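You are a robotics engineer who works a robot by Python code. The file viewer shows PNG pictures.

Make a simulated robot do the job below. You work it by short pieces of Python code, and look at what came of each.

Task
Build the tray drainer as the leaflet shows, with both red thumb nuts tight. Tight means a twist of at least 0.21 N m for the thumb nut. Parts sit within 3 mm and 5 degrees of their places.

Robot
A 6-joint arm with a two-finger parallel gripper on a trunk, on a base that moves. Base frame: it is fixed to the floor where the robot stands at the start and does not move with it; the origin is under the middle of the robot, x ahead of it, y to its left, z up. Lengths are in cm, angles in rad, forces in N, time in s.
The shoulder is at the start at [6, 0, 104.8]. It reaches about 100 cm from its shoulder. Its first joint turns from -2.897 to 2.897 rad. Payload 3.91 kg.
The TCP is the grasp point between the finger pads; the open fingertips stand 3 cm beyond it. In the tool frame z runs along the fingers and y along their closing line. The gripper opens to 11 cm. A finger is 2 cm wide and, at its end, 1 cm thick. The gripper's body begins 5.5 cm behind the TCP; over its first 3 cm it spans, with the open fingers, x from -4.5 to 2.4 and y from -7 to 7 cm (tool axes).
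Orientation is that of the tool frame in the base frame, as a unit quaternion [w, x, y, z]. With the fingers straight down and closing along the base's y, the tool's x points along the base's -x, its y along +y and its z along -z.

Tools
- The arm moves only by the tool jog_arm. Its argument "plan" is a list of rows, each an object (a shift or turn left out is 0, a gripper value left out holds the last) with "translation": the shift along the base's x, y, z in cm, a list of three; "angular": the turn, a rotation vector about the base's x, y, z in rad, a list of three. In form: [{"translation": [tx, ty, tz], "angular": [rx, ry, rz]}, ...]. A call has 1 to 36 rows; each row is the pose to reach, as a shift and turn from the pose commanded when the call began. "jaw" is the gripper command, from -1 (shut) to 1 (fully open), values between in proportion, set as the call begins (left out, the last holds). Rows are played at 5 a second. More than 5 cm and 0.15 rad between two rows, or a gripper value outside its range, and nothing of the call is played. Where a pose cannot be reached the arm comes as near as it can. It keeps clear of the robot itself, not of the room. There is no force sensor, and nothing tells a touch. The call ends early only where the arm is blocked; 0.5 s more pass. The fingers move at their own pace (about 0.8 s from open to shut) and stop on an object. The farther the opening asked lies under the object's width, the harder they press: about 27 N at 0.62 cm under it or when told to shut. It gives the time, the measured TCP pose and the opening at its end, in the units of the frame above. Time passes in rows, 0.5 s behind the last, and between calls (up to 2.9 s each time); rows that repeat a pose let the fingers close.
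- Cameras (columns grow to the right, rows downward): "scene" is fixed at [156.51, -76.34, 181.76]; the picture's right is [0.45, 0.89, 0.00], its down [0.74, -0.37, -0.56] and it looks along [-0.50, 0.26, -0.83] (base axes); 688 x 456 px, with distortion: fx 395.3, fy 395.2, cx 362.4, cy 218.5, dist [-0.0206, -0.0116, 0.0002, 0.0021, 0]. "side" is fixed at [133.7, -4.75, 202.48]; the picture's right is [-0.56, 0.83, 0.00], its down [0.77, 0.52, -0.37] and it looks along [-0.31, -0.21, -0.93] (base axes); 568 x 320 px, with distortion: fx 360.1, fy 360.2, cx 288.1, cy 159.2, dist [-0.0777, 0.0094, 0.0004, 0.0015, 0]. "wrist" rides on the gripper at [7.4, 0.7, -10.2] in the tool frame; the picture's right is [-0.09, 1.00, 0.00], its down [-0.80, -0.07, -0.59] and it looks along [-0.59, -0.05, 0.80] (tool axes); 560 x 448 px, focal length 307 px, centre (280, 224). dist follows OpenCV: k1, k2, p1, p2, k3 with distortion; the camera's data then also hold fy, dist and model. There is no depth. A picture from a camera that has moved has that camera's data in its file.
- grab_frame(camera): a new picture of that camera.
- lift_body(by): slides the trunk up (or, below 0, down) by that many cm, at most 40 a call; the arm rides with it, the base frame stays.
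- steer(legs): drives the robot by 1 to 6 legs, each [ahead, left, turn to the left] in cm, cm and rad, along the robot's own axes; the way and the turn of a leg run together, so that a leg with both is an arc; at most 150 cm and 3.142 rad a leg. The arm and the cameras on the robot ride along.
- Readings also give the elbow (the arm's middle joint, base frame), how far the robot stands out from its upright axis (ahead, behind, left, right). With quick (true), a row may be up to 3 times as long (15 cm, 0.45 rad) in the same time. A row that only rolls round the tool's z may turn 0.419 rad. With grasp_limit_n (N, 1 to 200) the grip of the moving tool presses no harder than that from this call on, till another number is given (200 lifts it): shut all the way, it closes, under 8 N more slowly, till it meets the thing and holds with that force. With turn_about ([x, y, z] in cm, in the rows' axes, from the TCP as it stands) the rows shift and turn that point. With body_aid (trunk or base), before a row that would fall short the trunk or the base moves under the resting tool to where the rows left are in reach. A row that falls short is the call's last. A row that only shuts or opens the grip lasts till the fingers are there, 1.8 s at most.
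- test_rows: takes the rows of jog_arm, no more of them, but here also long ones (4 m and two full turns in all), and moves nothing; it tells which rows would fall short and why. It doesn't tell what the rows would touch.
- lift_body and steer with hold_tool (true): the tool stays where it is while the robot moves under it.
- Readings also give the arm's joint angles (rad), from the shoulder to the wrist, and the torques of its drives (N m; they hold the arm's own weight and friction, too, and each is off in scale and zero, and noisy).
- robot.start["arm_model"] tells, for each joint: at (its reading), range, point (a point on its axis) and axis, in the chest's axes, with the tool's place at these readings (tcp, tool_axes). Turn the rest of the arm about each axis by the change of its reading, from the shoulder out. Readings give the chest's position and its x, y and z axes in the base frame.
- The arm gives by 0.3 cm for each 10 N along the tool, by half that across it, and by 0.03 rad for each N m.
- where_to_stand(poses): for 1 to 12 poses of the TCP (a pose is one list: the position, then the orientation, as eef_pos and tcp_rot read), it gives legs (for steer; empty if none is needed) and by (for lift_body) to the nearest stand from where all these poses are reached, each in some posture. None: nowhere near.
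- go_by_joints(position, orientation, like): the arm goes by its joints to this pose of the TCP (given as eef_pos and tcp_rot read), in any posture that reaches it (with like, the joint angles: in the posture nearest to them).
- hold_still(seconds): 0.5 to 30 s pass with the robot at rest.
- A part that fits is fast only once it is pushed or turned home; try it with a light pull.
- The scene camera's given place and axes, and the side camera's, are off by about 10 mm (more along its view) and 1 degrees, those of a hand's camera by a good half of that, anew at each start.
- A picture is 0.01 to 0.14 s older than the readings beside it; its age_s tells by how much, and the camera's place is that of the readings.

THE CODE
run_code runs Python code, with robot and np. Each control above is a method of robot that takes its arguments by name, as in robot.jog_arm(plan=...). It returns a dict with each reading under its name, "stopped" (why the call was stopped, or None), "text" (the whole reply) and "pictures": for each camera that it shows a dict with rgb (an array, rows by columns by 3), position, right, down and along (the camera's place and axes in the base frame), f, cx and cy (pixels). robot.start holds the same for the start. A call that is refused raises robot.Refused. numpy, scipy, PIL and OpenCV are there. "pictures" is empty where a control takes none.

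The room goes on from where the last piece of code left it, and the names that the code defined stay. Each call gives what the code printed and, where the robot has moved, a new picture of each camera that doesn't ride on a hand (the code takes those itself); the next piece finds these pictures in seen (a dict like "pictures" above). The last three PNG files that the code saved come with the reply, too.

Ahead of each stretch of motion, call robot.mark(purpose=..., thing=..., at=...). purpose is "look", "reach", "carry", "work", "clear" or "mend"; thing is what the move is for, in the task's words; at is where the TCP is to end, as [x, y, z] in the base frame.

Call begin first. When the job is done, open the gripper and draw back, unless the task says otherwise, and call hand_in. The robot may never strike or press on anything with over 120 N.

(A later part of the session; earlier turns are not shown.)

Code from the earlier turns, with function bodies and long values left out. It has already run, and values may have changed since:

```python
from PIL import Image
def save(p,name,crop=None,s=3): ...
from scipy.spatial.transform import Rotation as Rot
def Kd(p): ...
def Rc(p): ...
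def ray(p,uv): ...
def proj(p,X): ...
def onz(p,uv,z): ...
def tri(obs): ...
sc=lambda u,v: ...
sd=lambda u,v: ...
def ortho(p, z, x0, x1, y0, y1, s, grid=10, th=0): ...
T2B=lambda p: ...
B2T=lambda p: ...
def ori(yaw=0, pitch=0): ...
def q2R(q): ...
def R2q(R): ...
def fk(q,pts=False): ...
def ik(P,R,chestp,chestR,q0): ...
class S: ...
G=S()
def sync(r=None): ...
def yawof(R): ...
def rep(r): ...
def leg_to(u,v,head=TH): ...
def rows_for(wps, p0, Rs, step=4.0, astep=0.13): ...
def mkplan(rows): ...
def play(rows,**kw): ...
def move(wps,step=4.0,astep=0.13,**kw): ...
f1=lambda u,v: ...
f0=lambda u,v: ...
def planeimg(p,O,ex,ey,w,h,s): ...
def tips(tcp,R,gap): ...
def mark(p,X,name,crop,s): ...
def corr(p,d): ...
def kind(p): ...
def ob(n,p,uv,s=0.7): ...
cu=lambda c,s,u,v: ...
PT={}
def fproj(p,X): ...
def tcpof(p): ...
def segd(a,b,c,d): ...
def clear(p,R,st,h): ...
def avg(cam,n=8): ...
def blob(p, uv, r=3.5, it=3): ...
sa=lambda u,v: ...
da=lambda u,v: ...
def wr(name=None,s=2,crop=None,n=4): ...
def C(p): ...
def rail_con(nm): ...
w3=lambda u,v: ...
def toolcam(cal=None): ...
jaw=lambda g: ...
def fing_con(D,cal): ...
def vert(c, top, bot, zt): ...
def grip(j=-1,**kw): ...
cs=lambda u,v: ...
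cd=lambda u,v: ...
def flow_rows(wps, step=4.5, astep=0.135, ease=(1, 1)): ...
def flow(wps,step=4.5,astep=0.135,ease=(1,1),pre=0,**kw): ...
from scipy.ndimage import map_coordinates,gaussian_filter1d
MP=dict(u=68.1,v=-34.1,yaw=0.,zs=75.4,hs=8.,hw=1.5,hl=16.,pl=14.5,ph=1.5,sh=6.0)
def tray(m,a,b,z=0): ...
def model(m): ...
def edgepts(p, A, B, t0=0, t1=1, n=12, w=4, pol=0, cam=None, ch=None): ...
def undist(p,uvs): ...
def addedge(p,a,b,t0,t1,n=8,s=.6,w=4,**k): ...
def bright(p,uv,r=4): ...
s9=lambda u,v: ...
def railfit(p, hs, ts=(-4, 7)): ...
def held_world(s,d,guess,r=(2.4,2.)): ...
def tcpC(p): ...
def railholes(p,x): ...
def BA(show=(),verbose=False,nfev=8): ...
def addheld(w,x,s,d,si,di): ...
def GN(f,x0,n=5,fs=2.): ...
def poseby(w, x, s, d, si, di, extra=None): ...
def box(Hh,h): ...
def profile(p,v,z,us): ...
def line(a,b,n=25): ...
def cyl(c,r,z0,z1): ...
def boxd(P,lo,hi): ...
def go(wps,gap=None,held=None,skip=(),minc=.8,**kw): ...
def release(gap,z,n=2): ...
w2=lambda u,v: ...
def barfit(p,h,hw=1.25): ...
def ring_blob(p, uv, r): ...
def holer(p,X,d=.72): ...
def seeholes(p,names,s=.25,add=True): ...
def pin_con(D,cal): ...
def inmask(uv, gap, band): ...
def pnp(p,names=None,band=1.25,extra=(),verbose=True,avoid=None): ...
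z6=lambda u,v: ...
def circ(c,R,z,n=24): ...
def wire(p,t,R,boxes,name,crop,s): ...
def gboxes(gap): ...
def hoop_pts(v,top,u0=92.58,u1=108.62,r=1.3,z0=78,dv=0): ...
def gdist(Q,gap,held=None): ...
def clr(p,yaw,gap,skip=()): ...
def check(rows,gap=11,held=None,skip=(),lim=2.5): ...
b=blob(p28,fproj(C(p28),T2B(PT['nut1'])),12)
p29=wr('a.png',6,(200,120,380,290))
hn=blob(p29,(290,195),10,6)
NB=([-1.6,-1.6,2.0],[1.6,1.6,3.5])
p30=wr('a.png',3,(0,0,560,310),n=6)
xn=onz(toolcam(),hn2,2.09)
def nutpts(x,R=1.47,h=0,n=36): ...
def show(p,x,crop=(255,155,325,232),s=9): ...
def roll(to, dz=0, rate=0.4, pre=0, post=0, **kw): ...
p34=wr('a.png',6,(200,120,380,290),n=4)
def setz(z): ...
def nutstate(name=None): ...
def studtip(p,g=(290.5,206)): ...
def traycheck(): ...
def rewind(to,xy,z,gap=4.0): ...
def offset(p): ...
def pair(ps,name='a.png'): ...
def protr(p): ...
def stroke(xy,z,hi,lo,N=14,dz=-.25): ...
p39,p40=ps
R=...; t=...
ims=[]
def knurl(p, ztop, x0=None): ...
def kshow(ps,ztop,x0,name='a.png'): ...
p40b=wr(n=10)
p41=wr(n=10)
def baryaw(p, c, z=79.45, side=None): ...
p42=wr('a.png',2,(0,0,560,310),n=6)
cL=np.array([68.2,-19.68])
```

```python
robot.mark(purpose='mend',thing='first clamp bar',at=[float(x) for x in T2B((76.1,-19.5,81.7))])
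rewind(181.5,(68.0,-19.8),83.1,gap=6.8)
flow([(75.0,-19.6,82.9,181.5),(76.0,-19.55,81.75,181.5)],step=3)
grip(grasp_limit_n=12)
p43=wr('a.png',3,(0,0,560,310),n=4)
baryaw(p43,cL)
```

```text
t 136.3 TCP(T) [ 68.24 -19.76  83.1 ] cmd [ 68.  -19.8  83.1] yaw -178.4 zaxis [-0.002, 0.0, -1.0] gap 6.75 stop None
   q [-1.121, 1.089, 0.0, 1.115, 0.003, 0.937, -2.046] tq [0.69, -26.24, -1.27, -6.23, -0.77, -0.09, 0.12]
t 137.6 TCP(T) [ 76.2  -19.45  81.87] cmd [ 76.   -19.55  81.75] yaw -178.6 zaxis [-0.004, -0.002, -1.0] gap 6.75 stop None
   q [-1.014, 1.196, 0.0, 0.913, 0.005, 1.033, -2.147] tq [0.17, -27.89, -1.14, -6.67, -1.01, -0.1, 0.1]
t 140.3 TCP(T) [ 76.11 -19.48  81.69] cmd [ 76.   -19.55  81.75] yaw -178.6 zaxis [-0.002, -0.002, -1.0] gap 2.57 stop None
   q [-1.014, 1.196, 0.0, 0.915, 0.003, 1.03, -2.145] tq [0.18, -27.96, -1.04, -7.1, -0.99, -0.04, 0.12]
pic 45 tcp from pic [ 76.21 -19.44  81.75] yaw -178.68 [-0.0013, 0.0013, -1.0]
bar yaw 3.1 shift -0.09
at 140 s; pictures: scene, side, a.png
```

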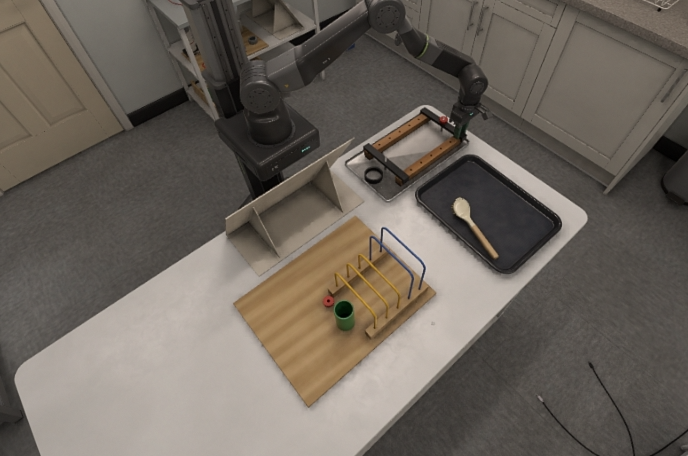

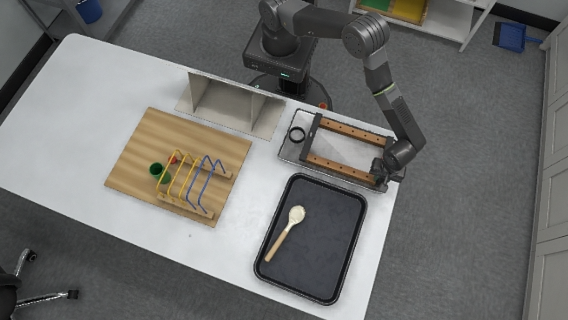

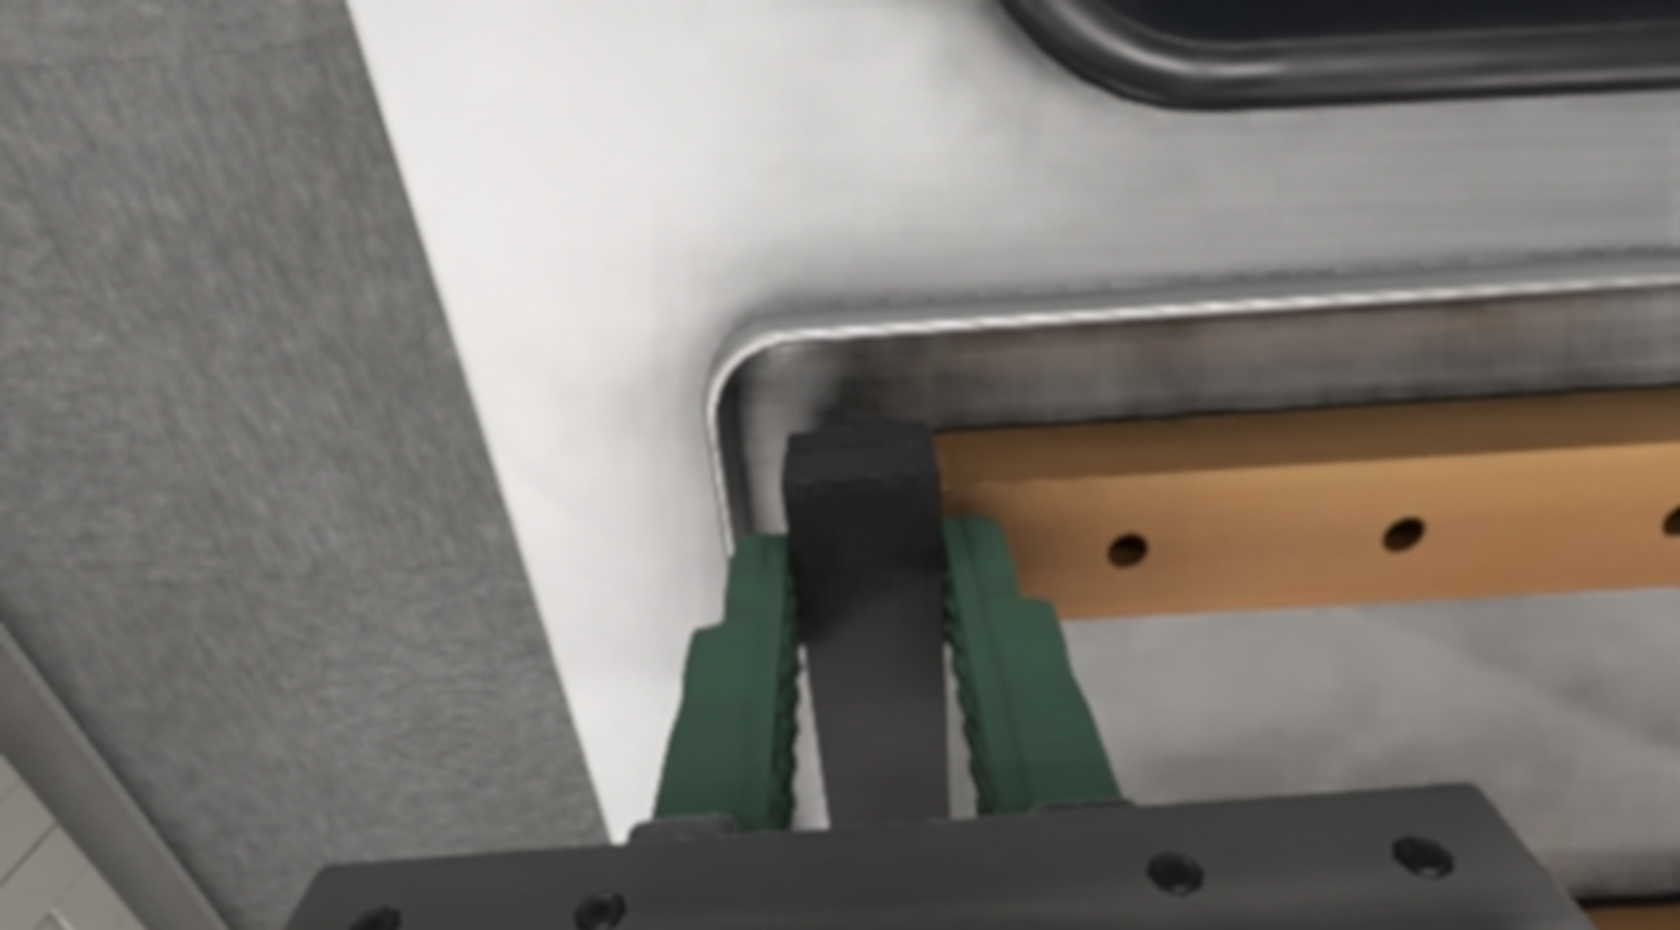

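```python
robot.mark(purpose='work',thing='first thumb nut',at=[float(x) for x in T2B((68.0,-19.85,83.1))])
flow([(75.5,-19.6,83.2,182),(70.5,-19.8,83.4,200),(68.0,-19.85,83.15,228)],pre=1,jaw=jaw(5.0),step=3,astep=.145)
p44=wr(n=4);offset(p44);baryaw(p44,cL)
roll(90,dz=-.08,pre=1,jaw=-1,grasp_limit_n=14)
p45=wr('a.png',3,(0,0,560,310),n=6);baryaw(p45,cL);offset(p45)
```

```text
t 142.9 TCP(T) [ 68.01 -19.91  83.05] cmd [ 68.   -19.85  83.15] yaw -132.0 zaxis [0.0, 0.0, -1.0] gap 4.94 stop None
   q [-1.122, 1.086, 0.0, 1.124, -0.002, 0.93, -2.848] tq [0.32, -26.64, -0.67, -6.02, -0.82, -0.11, 0.08]
pic 46 tcp from pic [ 68.18 -19.77  83.13] yaw -131.95 [0.0027, -0.0006, -1.0]
stud in tool [ 0.1  -0.01  1.69] offset [0.07 0.08]
bar yaw 1.7 shift 0.03
t 145.9 TCP(T) [ 68.28 -19.68  83.13] cmd [ 68.   -19.85  83.07] yaw 90.4 zaxis [-0.004, 0.002, -1.0] gap 2.88 stop None
   q [-1.121, 1.089, 0.0, 1.115, 0.005, 0.934, -0.454] tq [2.08, -24.65, -0.77, -5.52, -1.03, 0.21, 0.32]
pic 47 tcp from pic [ 68.22 -19.7   83.07] yaw 90.42 [-0.0024, 0.0018, -1.0]
bar yaw 1.0 shift 0.10
stud in tool [-0.07 -0.02  1.7 ] offset [0.02 0.08]
at 146 s; pictures: scene, side, a.png
```

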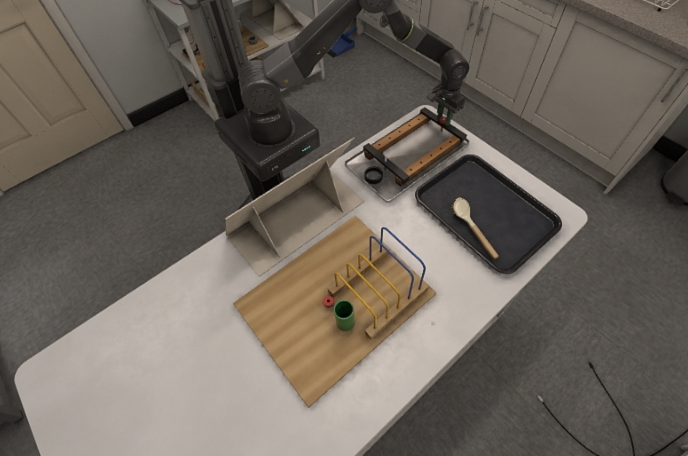

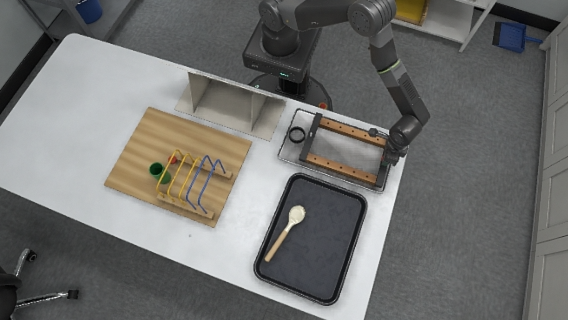

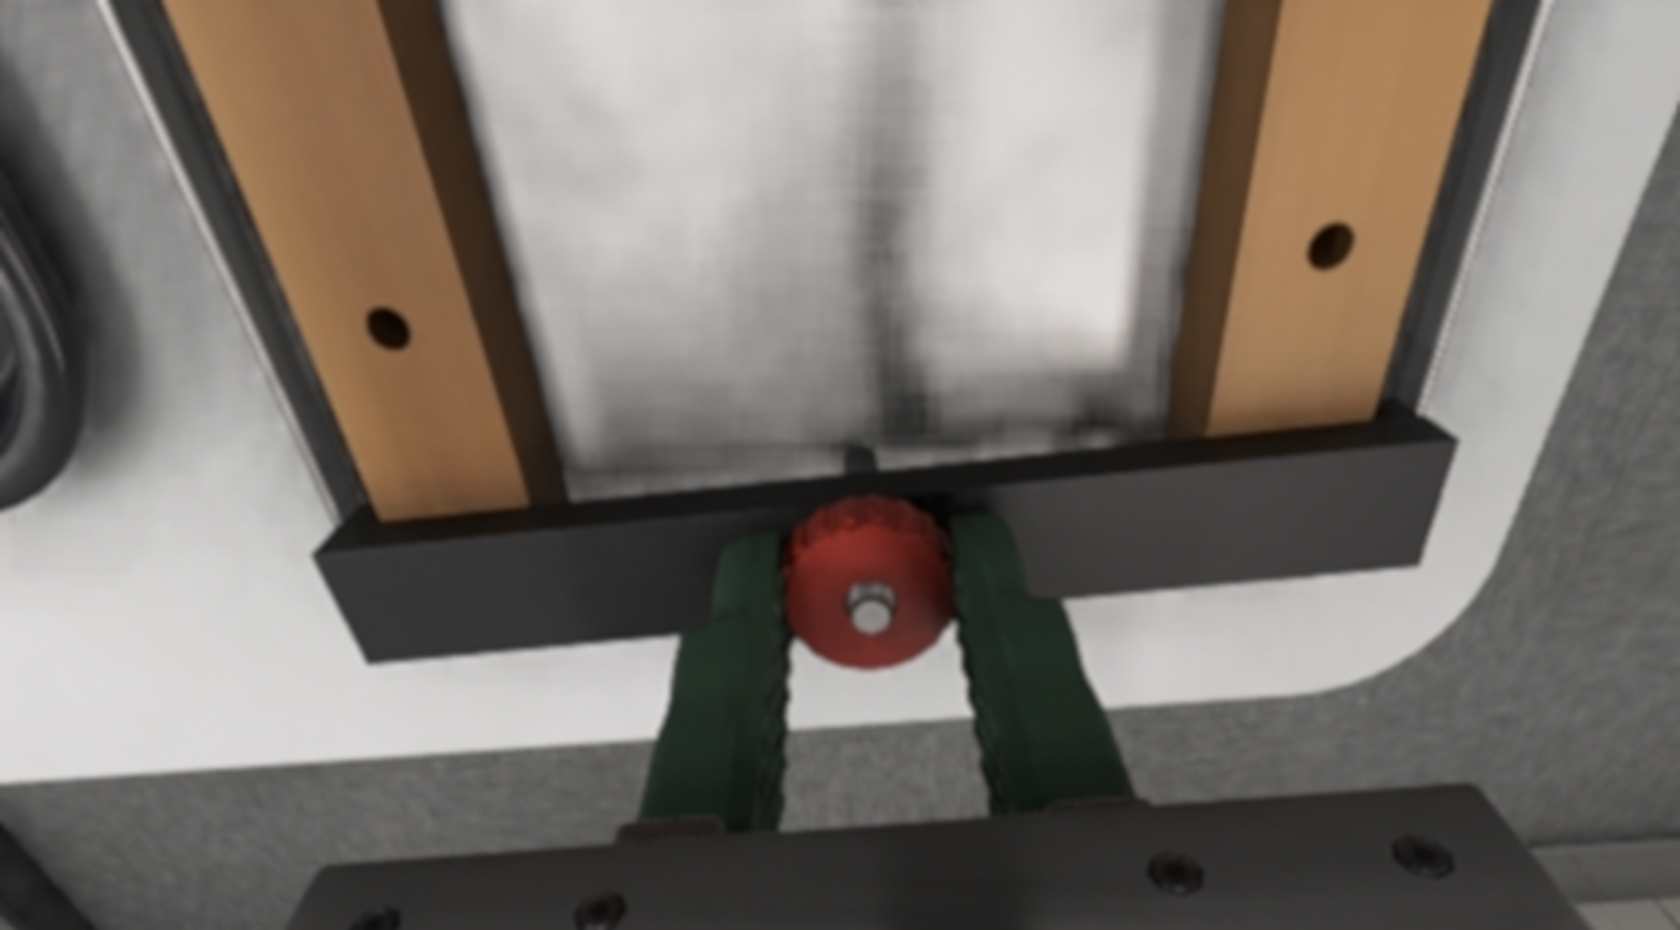

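```python
roll(78,rate=.11,pre=1,jaw=-1,grasp_limit_n=22)
p46=wr(n=8);baryaw(p46,cL)
kshow([p45,p46],2.15,(-.07,-.02),'b.png')
print([robot.hold_still(seconds=.5)['joint torques'][6] for i in range(1)])
```

```text
t 146.9 TCP(T) [ 68.29 -19.69  83.12] cmd [ 68.   -19.85  83.07] yaw 78.7 zaxis [-0.003, 0.001, -1.0] gap 2.87 stop None
   q [-1.121, 1.091, 0.0, 1.114, 0.003, 0.937, -0.248] tq [2.13, -24.96, -0.97, -4.88, -1.02, 0.06, 0.38]
pic 48 tcp from pic [ 68.17 -19.75  83.19] yaw 78.65 [-0.0037, -0.0015, -1.0]
bar yaw 0.9 shift 0.11
knurl shift deg -0.75 corr 0.86
[0.23]
at 147 s; pictures: scene, side, b.png
```

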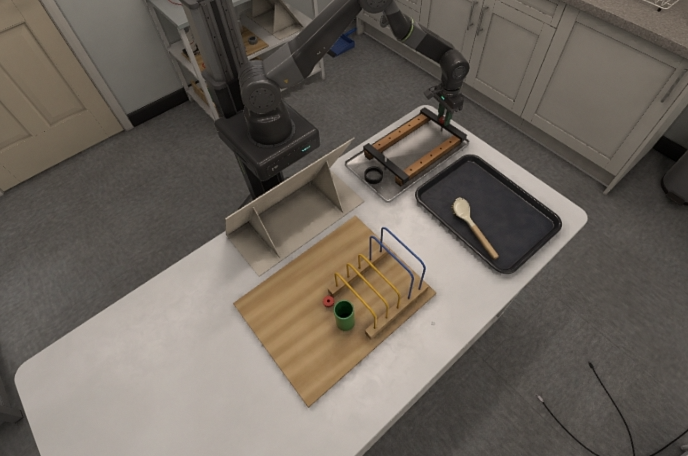

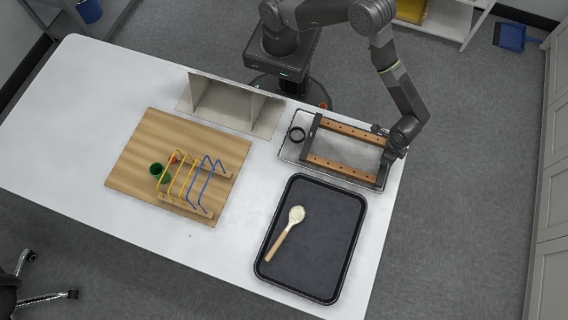

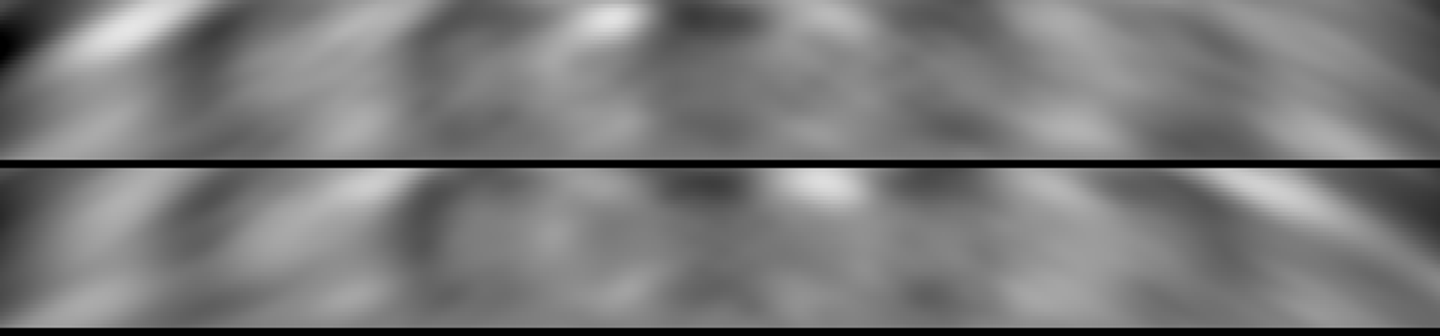

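```python
roll(66,rate=.11)
p47=wr('a.png',2,(0,0,560,310),n=8);baryaw(p47,cL)
kshow([p46,p47],2.15,(-.07,-.02),'b.png')
```

```text
t 148.1 TCP(T) [ 68.17 -19.75  83.05] cmd [ 68.   -19.85  83.07] yaw 66.4 zaxis [-0.0, -0.004, -1.0] gap 2.91 stop None
   q [-1.122, 1.093, 0.0, 1.114, -0.003, 0.939, -0.028] tq [0.99, -23.21, -1.03, -5.44, -0.43, 0.12, 0.31]
pic 49 tcp from pic [ 68.11 -19.82  83.13] yaw 66.38 [0.0003, -0.0084, -1.0]
bar yaw 0.8 shift 0.05
knurl shift deg 9.0 corr 0.80
at 148 s; pictures: scene, side, a.png, b.png
```

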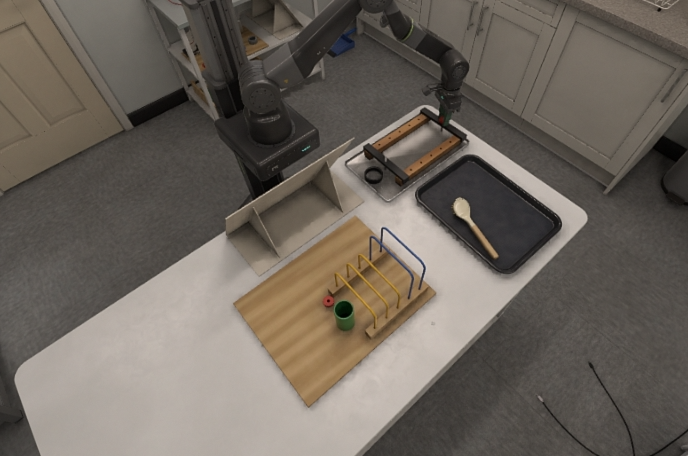

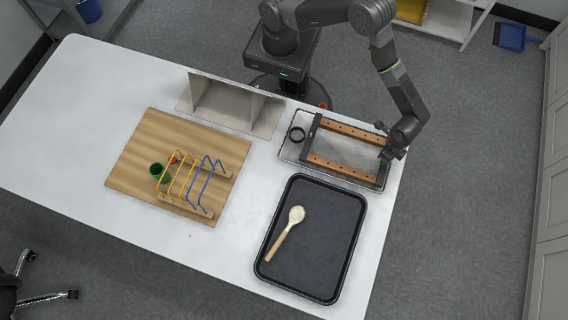

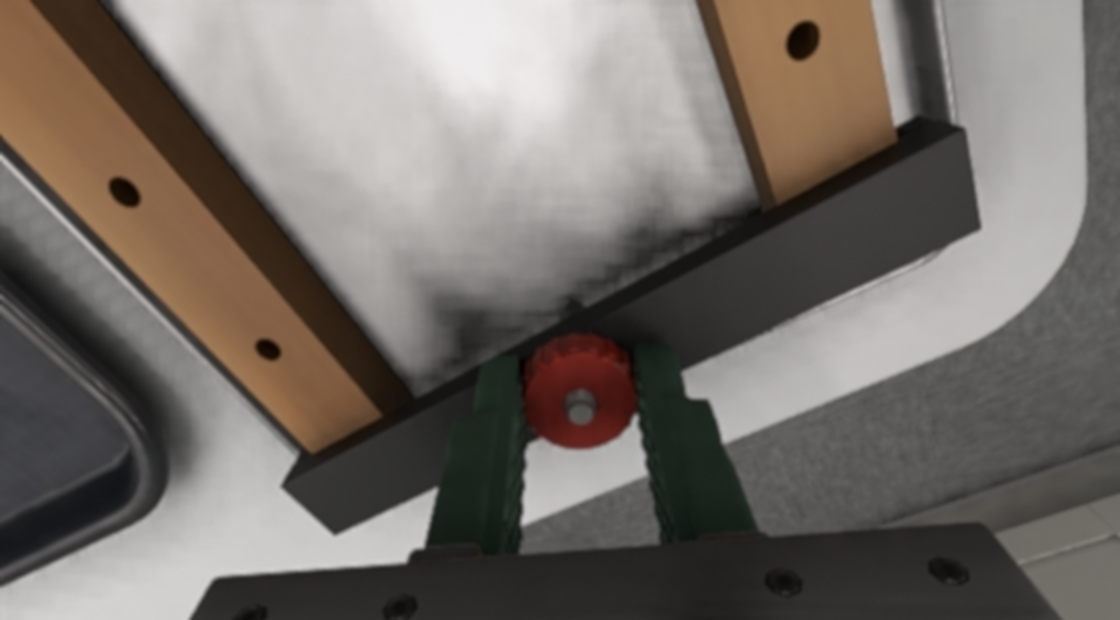

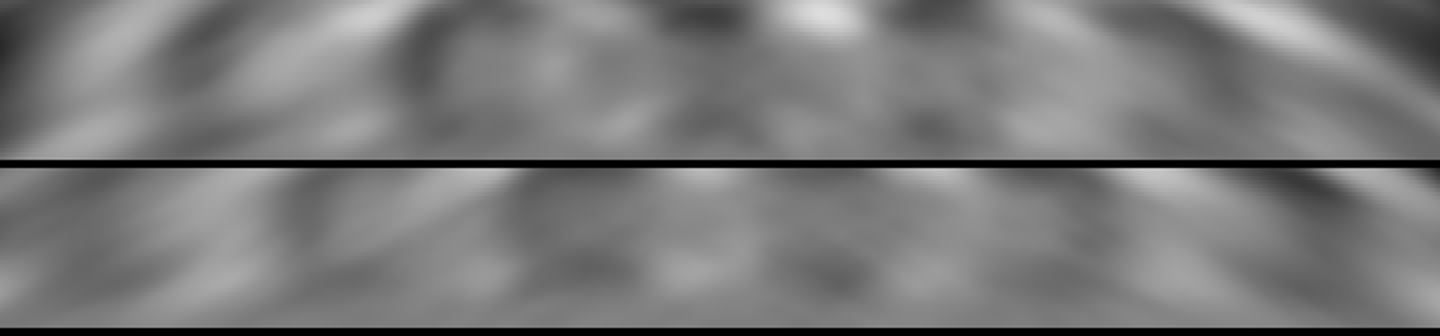

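```python
robot.mark(purpose='clear',thing='first thumb nut',at=[float(x) for x in T2B((68.2,-19.8,88))])
move([((68.05,-19.82,83.1),None)],jaw=jaw(7.6))
g2=PT['nut2'][:2]+[-1.75,0]
robot.mark(purpose='reach',thing='second thumb nut',at=[float(x) for x in T2B((g2[0],g2[1],79.2))])
go([(68.5,-20.5,87,60),(74,-33,90,0),(82,-55,90,-70),(84,-76,89,-90),(86.5,-92,88,-90),(91,-95,86,-90),(g2[0]-.1,g2[1]-.05,83.3,-90)],gap=7.6,skip=('studL','barL'),astep=.145)
p48=wr('a.png',3,(0,0,560,310))
b=blob(p48,fproj(C(p48),T2B(PT['nut2'])),12);n2=B2T(onz(C(p48),b,77.15));print(b,n2,PT['nut2'])
```

```text
t 149.2 TCP(T) [ 68.31 -19.69  83.08] cmd [ 68.05 -19.82  83.1 ] yaw 66.0 zaxis [0.004, -0.003, -1.0] gap 7.59 stop None
   q [-1.122, 1.093, 0.0, 1.115, -0.003, 0.934, -0.023] tq [0.3, -26.74, -1.04, -6.11, -0.9, 0.07, -0.02]
rows 28 near: {('Y2', 'f1'): (2.1, 24), ('Y3', 'f1'): (0.6, 25), ('Y3', 'f1u'): (1.1, 25), ('cup', 'f1'): (1.7, 27), ('cup', 'f1u'): (1.2, 27), ('Y3', 'body'): (2.4, 27)}
Traceback (most recent call last):
  File "code73", line 6, in <module>
    go([(68.5,-20.5,87,60),(74,-33,90,0),(82,-55,90,-70),(84,-76,89,-90),(86.5,-92,88,-90),(91,-95,86,-90),(g2[0]-.1,g2[1]-.05,83.3,-90)],gap=7.6,skip=('studL','barL'),astep=.145)
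    ~~^^^^^^^^^^^^^^^^^^^^^^^^^^^^^^^^^^^^^^^^^^^^^^^^^^^^^^^^^^^^^^^^^^^^^^^^^^^^^^^^^^^^^^^^^^^^^^^^^^^^^^^^^^^^^^^^^^^^^^^^^^^^^^^^^^^^^^^^^^^^^^^^^^^^^^^^^^^^^^^^^^^^^^^^^^^^^
  File "code33", line 30, in go
    assert all(v[0]>=minc for v in b.values()),'too near'
           ~~~^^^^^^^^^^^^^^^^^^^^^^^^^^^^^^^^
AssertionError: too near
at 149 s; pictures: scene, side
```

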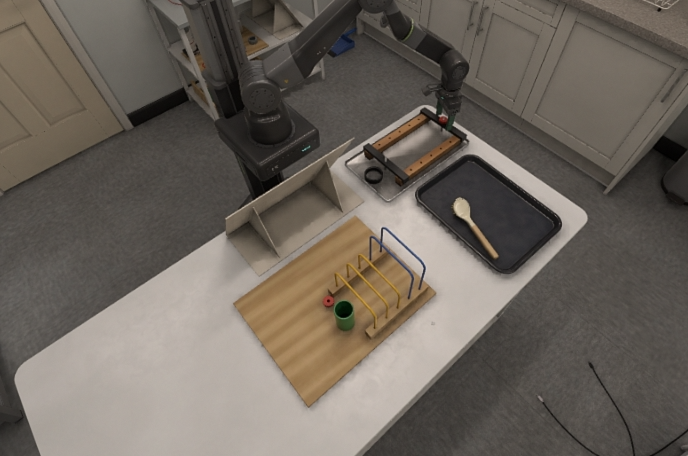

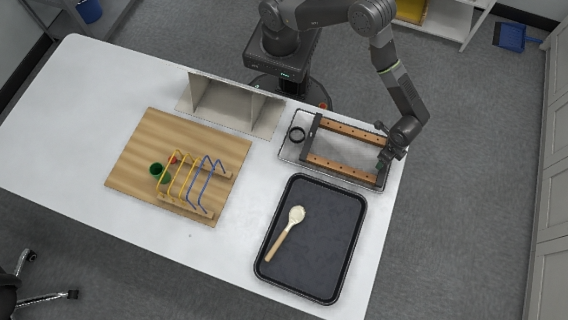

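```python
go([(68.5,-20.5,87,60),(74,-33,90,0),(82,-55,91,-70),(83.5,-76,91.5,-90),(85,-91,91.5,-90),(90,-95.3,88,-90),(g2[0]-.1,g2[1]-.05,83.3,-90)],gap=7.6,skip=('studL','barL'),astep=.145,minc=1.1)
p48=wr('a.png',3,(0,0,560,310))
b=blob(p48,fproj(C(p48),T2B(PT['nut2'])),12);n2=B2T(onz(C(p48),b,77.15));print(b,n2,PT['nut2'])
```

```text
rows 29 near: {('Y3', 'f1'): (2.1, 26), ('cup', 'f1'): (1.7, 28), ('cup', 'f1u'): (1.2, 28), ('Y3', 'body'): (2.4, 28)}
t 156.2 TCP(T) [ 92.56 -94.87  83.3 ] cmd [ 92.24 -94.98  83.3 ] yaw -89.8 zaxis [-0.004, -0.001, -1.0] gap 7.59 stop None
   q [0.267, 1.065, 0.0, 1.169, -0.003, 0.909, 1.309] tq [0.03, -26.1, -0.6, -6.28, -0.79, -0.07, 0.11]
pic 50 tcp from pic [ 92.52 -94.93  83.31] yaw -89.78 [-0.0058, -0.001, -1.0]
[310.07 164.65] [ 93.88 -95.08  77.15] [ 94.09 -94.93  77.14]
at 156 s; pictures: scene, side, a.png
```

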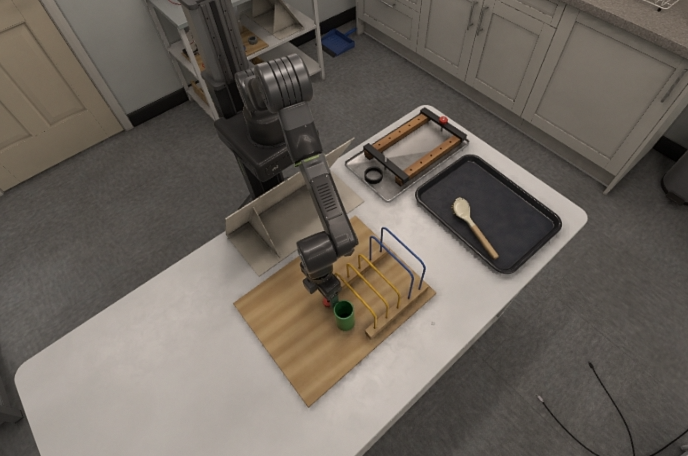

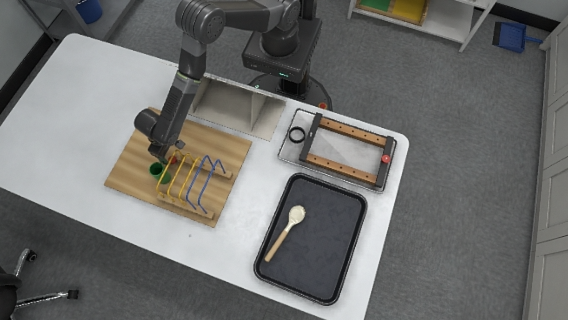

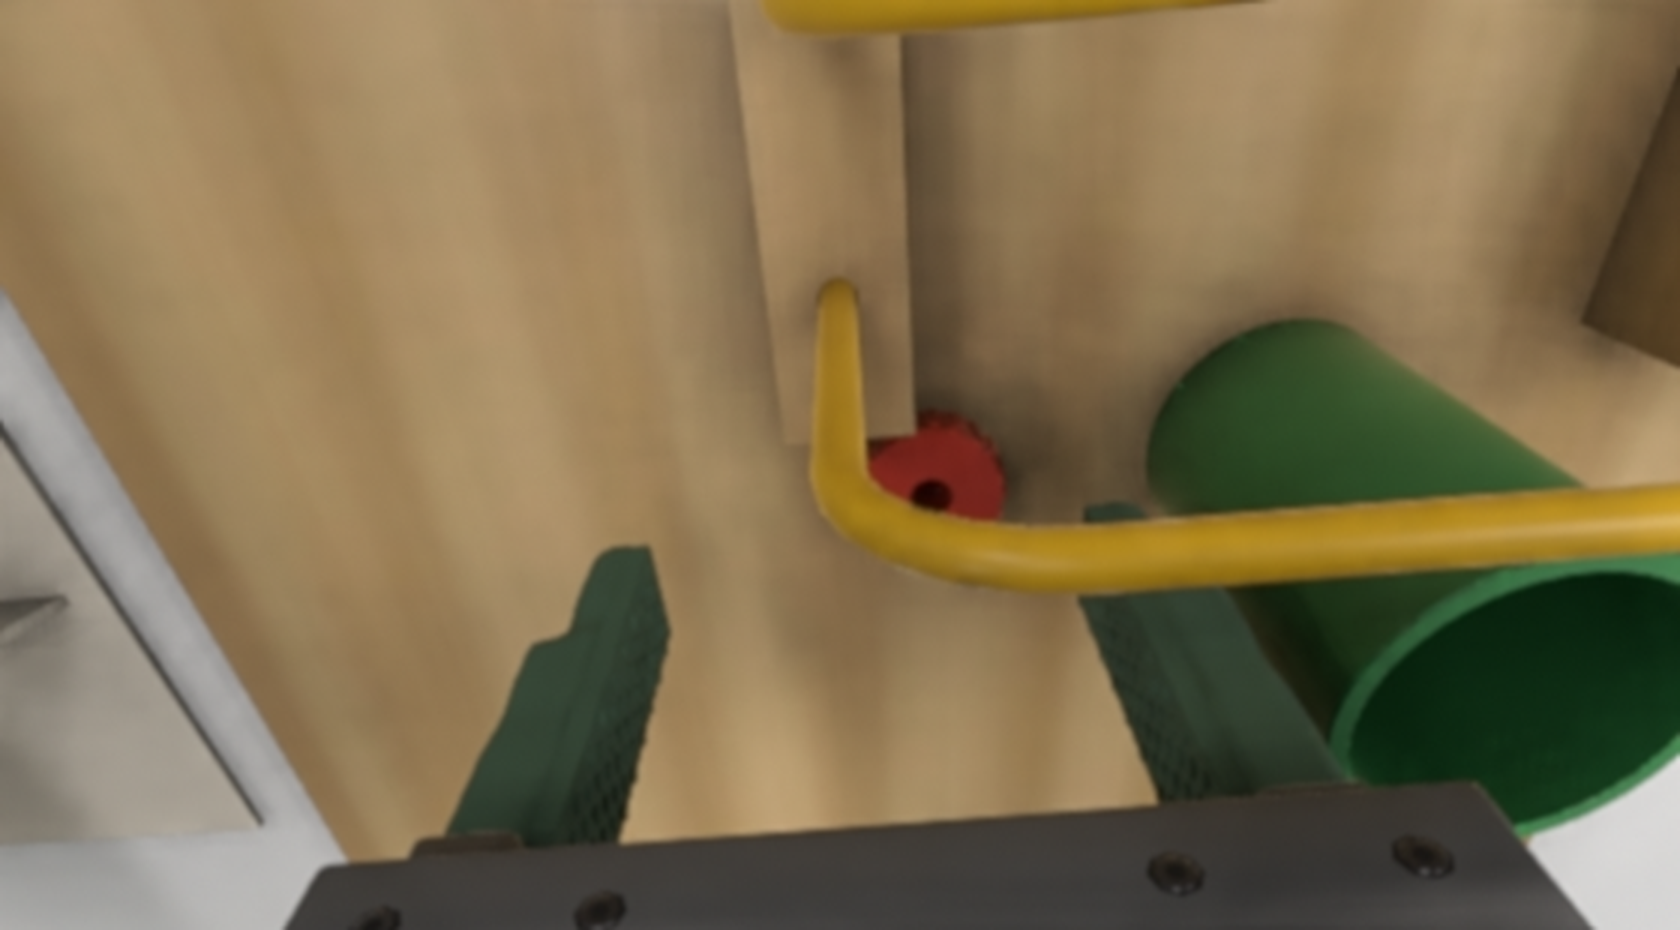

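```python
go([(92.0,-95.08,79.2,-90)],step=1.4)
grip(grasp_limit_n=16)
p49=wr('a.png',3,(0,0,560,310))
print(onz(toolcam(),blob(p49,hn,10,6),G.r['eef_pos'][2]-77.15))
```

```text
rows 4 near: {('cup', 'f1'): (1.7, 0), ('cup', 'f1u'): (1.2, 0), ('Y3', 'body'): (1.8, 1), ('cup', 'body'): (1.2, 2), ('rack', 'f1'): (2.4, 3), ('Y2', 'cam'): (1.9, 3), ('Y3', 'flange'): (2.0, 3), ('rack', 'f1u'): (2.5, 3)}
t 157.3 TCP(T) [ 92.01 -95.04  79.42] cmd [ 92.   -95.08  79.2 ] yaw -89.8 zaxis [-0.004, -0.001, -1.0] gap 7.59 stop None
   q [0.269, 1.127, 0.0, 1.18, -0.003, 0.838, 1.307] tq [0.83, -26.47, -1.08, -5.46, -0.72, -0.1, 0.09]
t 159.5 TCP(T) [ 92.1  -95.02  79.38] cmd [ 92.   -95.08  79.2 ] yaw -89.7 zaxis [-0.001, -0.006, -1.0] gap 2.87 stop None
   q [0.267, 1.126, 0.0, 1.183, -0.009, 0.833, 1.311] tq [-0.11, -26.42, -1.48, -5.72, -0.87, -0.08, 0.11]
pic 51 tcp from pic [ 92.06 -94.89  79.41] yaw -89.76 [-0.0036, -0.0046, -1.0]
[-0.65 -1.24  2.23]
at 160 s; pictures: scene, side, a.png
```

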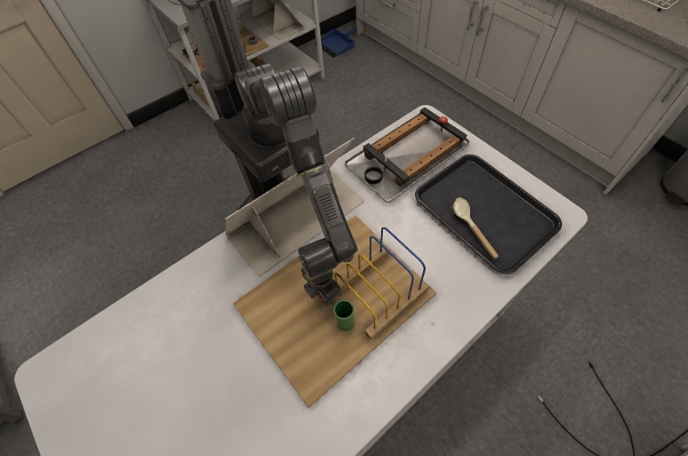

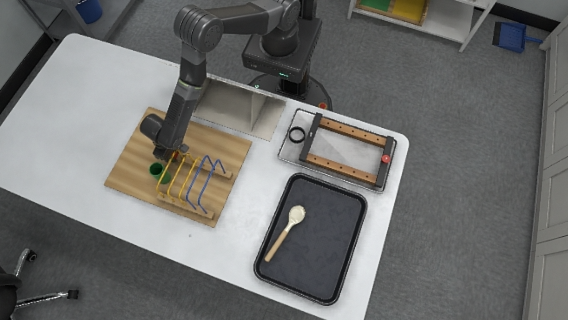

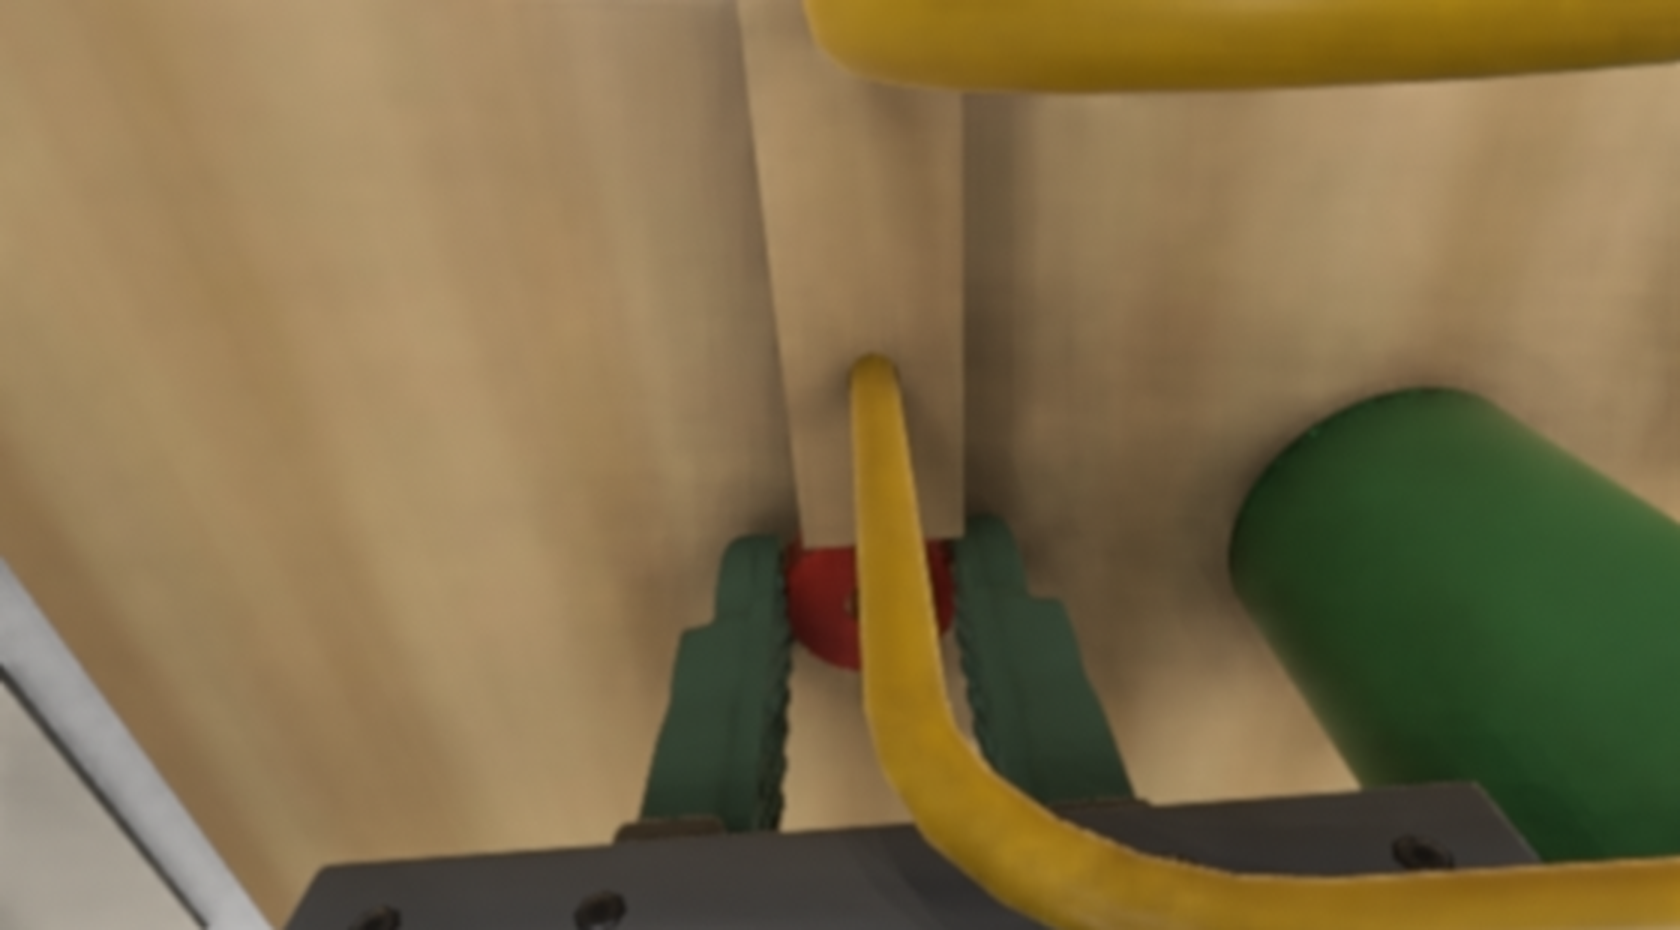

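```python
robot.mark(purpose='carry',thing='second thumb nut',at=[float(x) for x in T2B((67.95,-48.7,83.6))])
W=[(91.6,-95.4,83.5,-90),(88,-95,88.5,-90),(85.5,-84,92,-60),(85,-68,93,20),(79,-53,91,120),(70,-48.5,88.5,190),(67.95,-48.78,85.8,205)]
go(W,held=NB,skip=('studR',),astep=.25,step=4.2,quick=True,minc=1.0)
p50=wr('a.png',3,(0,0,560,310),n=6)
def nuthole(p,g=hn):
    return blob({'rgb':np.clip(p['rgb'],70,255)},g,10,6)
print(nuthole(p29),nuthole(p30),nuthole(p50))
xn=onz(toolcam(),nuthole(p50),2.24)
t,R=pnp(p50,band=1.6,names=['N2','N3','N4','N5','N6','F2','F3','F4','F5','F6'])
print(xn,'hole',t+R@(xn+[0,0,1.4]),model(MP)['studR'])
```

```text
rows 25 near: {('cup', 'body'): (1.4, 0), ('Y3', 'body'): (2.0, 0), ('rack', 'f1'): (1.2, 0), ('rack', 'f2'): (1.4, 0), ('rack', 'f1u'): (2.1, 0), ('rack', 'f2u'): (2.2, 0), ('rack', 'held'): (0.6, 0)}
Traceback (most recent call last):
  File "code76", line 4, in <module>
    go(W,held=NB,skip=('studR',),astep=.25,step=4.2,quick=True,minc=1.0)
    ~~^^^^^^^^^^^^^^^^^^^^^^^^^^^^^^^^^^^^^^^^^^^^^^^^^^^^^^^^^^^^^^^^^^
  File "code33", line 30, in go
    assert all(v[0]>=minc for v in b.values()),'too near'
           ~~~^^^^^^^^^^^^^^^^^^^^^^^^^^^^^^^^
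AssertionError: too near
at 160 s; pictures: none, as the robot has not moved
```

```python
go(W,held=NB,skip=('studR','rack'),astep=.25,step=4.2,quick=True,minc=1.0)
p50=wr('a.png',3,(0,0,560,310),n=6)
def nuthole(p,g=hn):
    return blob({'rgb':np.clip(p['rgb'],70,255)},g,10,6)
print(nuthole(p29),nuthole(p30),nuthole(p50))
xn=onz(toolcam(),nuthole(p50),2.24)
t,R=pnp(p50,band=1.6,names=['N2','N3','N4','N5','N6','F2','F3','F4','F5','F6'])
print(xn,'hole',t+R@(xn+[0,0,1.4]),model(MP)['studR'])
```

```text
rows 25 near: {('cup', 'body'): (1.4, 0), ('Y3', 'body'): (2.0, 0)}
Traceback (most recent call last):
  File "code77", line 2, in <module>
    go(W,held=NB,skip=('studR','rack'),astep=.25,step=4.2,quick=True,minc=1.0)
    ~~^^^^^^^^^^^^^^^^^^^^^^^^^^^^^^^^^^^^^^^^^^^^^^^^^^^^^^^^^^^^^^^^^^^^^^^^
  File "code33", line 31, in go
    return flow(wps,**kw)
  File "code22", line 23, in flow
    assert 'every row is in reach' in t,t
           ^^^^^^^^^^^^^^^^^^^^^^^^^^^^
AssertionError: would fall short: row 17, 18, 19, 20, 21, 22, 23, 24, 25 (row 17: joint 6 at its end (1 is at the shoulder); short by 0.9 cm and 2.042 rad; another posture of the arm reaches the last pose; with body_aid the robot looks for a place from which the rows are in reach)
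at 160 s; pictures: scene, side
```

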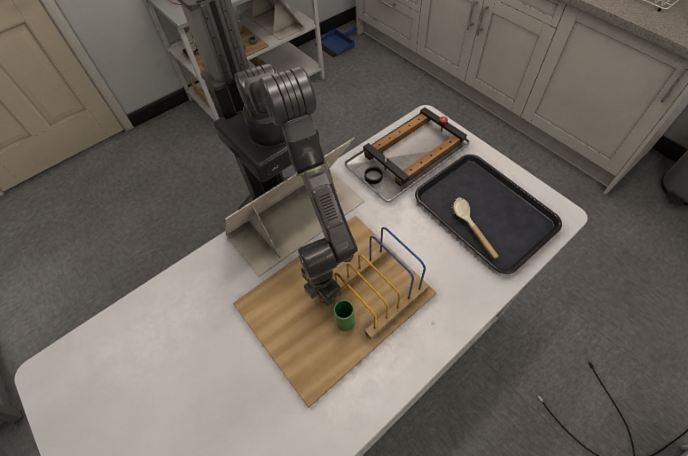

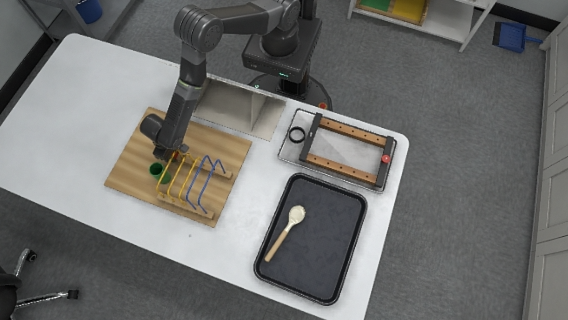

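```python
def mkplan(rows):
    out=[];prev=np.zeros(3)
    for p,R in rows:
        rv=Rot.from_matrix(R@G.R.T).as_rotvec();n=np.linalg.norm(rv)
        if n>1e-6:
            alt=rv*(n-2*np.pi)/n
            if np.linalg.norm(alt-prev)<np.linalg.norm(rv-prev): rv=alt
        prev=rv;out.append({'translation':[float(x) for x in p-G.p],'angular':[float(x) for x in rv]})
    return out
go(W,held=NB,skip=('studR','rack'),astep=.25,step=4.2,quick=True,minc=1.0)
p50=wr('a.png',3,(0,0,560,310),n=6)
def nuthole(p,g=hn):
    return blob({'rgb':np.clip(p['rgb'],70,255)},g,10,6)
print(nuthole(p29),nuthole(p30),nuthole(p50))
xn=onz(toolcam(),nuthole(p50),2.24)
t,R=pnp(p50,band=1.6,names=['N2','N3','N4','N5','N6','F2','F3','F4','F5','F6'])
print(xn,'hole',t+R@(xn+[0,0,1.4]),model(MP)['studR'])
```

```text
rows 25 near: {('cup', 'body'): (1.4, 0), ('Y3', 'body'): (2.0, 0)}
t 165.6 TCP(T) [ 68.17 -48.58  85.8 ] cmd [ 67.95 -48.78  85.8 ] yaw -155.1 zaxis [-0.002, -0.0, -1.0] gap 2.87 stop None
   q [-0.799, 0.749, 0.0, 1.85, 0.002, 0.543, -2.773] tq [0.82, -17.93, -1.02, -3.42, -0.54, 0.09, 0.11]
pic 52 tcp from pic [ 68.12 -48.54  85.86] yaw -155.13 [0.0013, 0.0019, -1.0]
[289.75 200.99] [289.41 200.18] [290.1  200.67]
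pnp {'N2': 0.1, 'N3': 0.1, 'N4': 0.1} corr [ 0.03 -0.15 -0.01] [ 0.11  0.01 -0.02]
  tcp [ 68.27 -48.51  85.76] cmd [ 67.95 -48.78  85.8 ] yaw -155.11 [0.0031, 0.0026, -1.0]
[-0.17  0.    2.24] hole [ 68.12 -48.58  82.12] [ 67.95 -48.68  81.4 ]
at 166 s; pictures: scene, side, a.png
```

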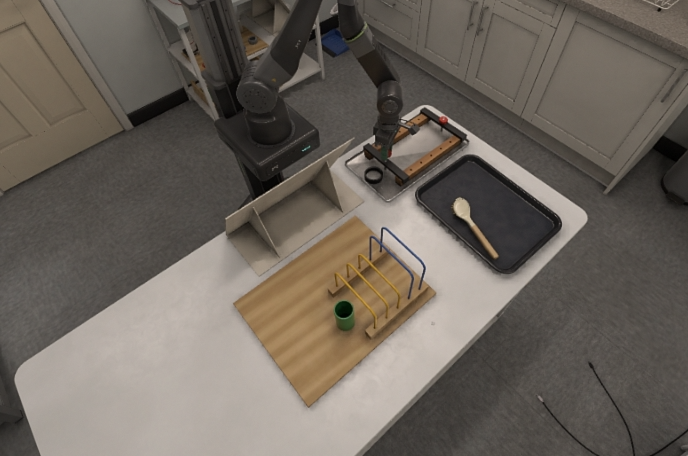

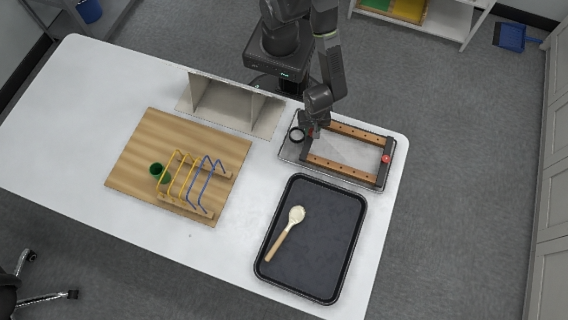

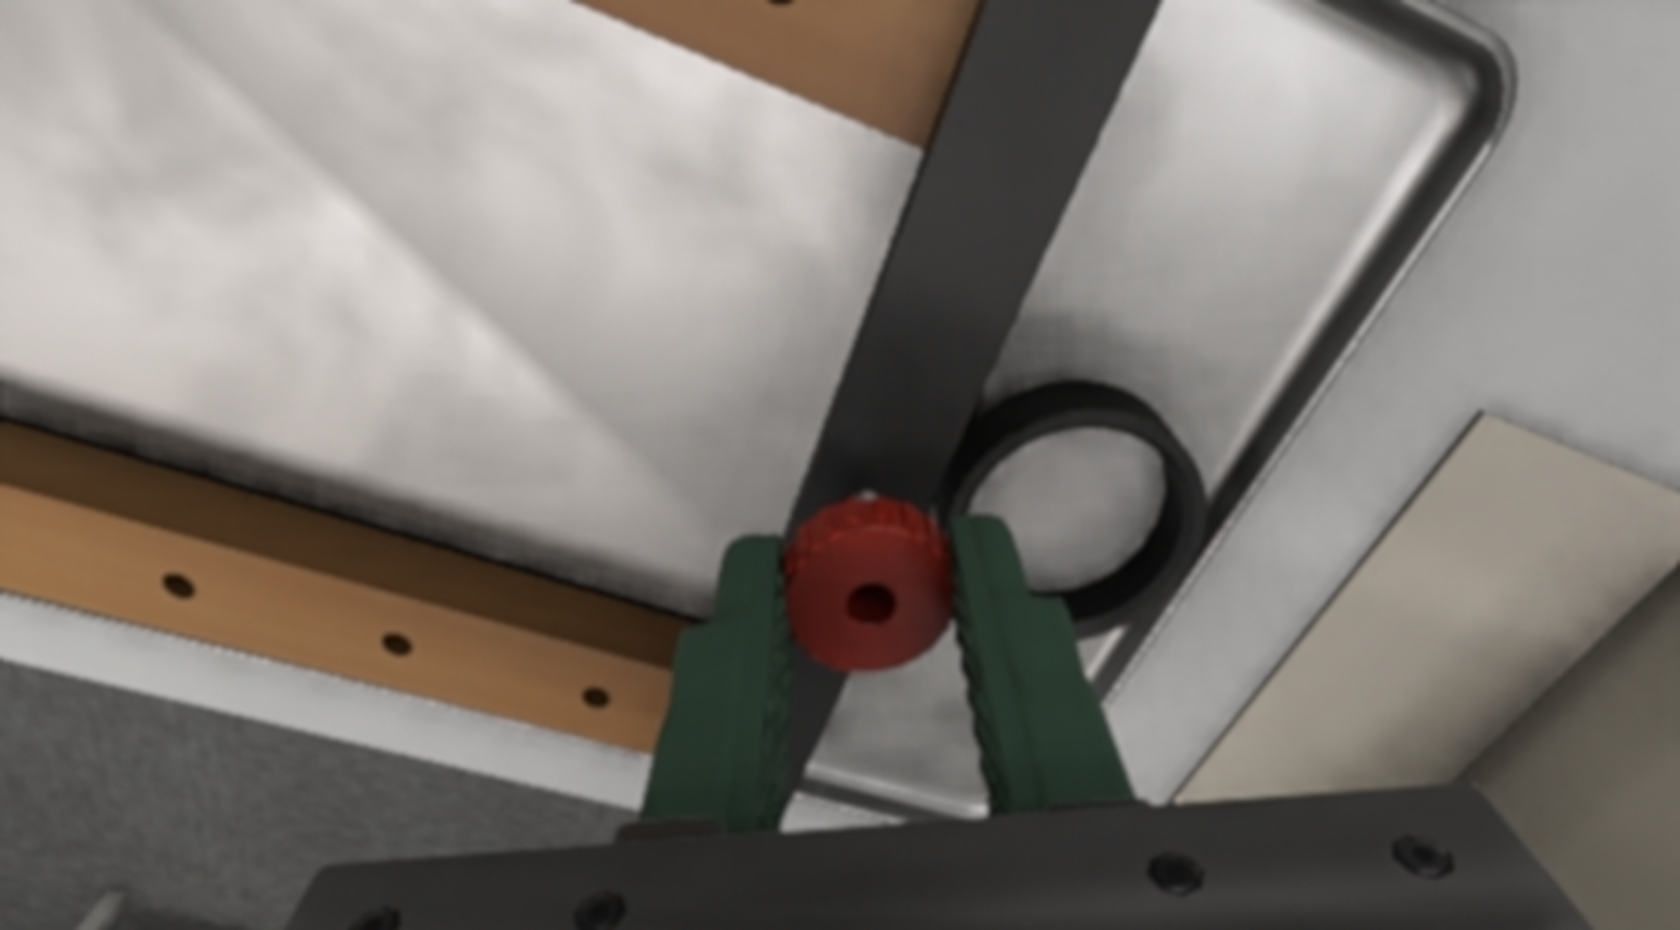

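```python
move([((67.86,-48.87,85.35),None,.3)])
p51=wr(n=6)
t,R=pnp(p51,band=1.6,names=['N2','N3','N4','N5','N6','F2','F3','F4','F5','F6'])
print('hole',t+R@(xn+[0,0,1.4]),model(MP)['studR'])
```

```text
t 166.3 TCP(T) [ 67.88 -48.76  85.33] cmd [ 67.86 -48.87  85.35] yaw -155.1 zaxis [-0.0, 0.002, -1.0] gap 2.87 stop None
   q [-0.801, 0.756, 0.0, 1.859, 0.002, 0.527, -2.77] tq [0.66, -17.56, -1.33, -3.03, -0.48, -0.04, -0.01]
pic 53 tcp from pic [ 68.   -48.5   85.31] yaw -155.05 [0.001, 0.0009, -1.0]
pnp {'N2': 0.1, 'N3': 0.1, 'N4': 0.2} corr [ 0.08 -0.02 -0.03] [ 0.04  0.02 -0.04]
  tcp [ 68.07 -48.57  85.32] cmd [ 67.86 -48.87  85.35] yaw -155.01 [0.0016, 0.0012, -1.0]
hole [ 67.91 -48.64  81.68] [ 67.95 -48.68  81.4 ]
at 166 s; pictures: scene, side
```

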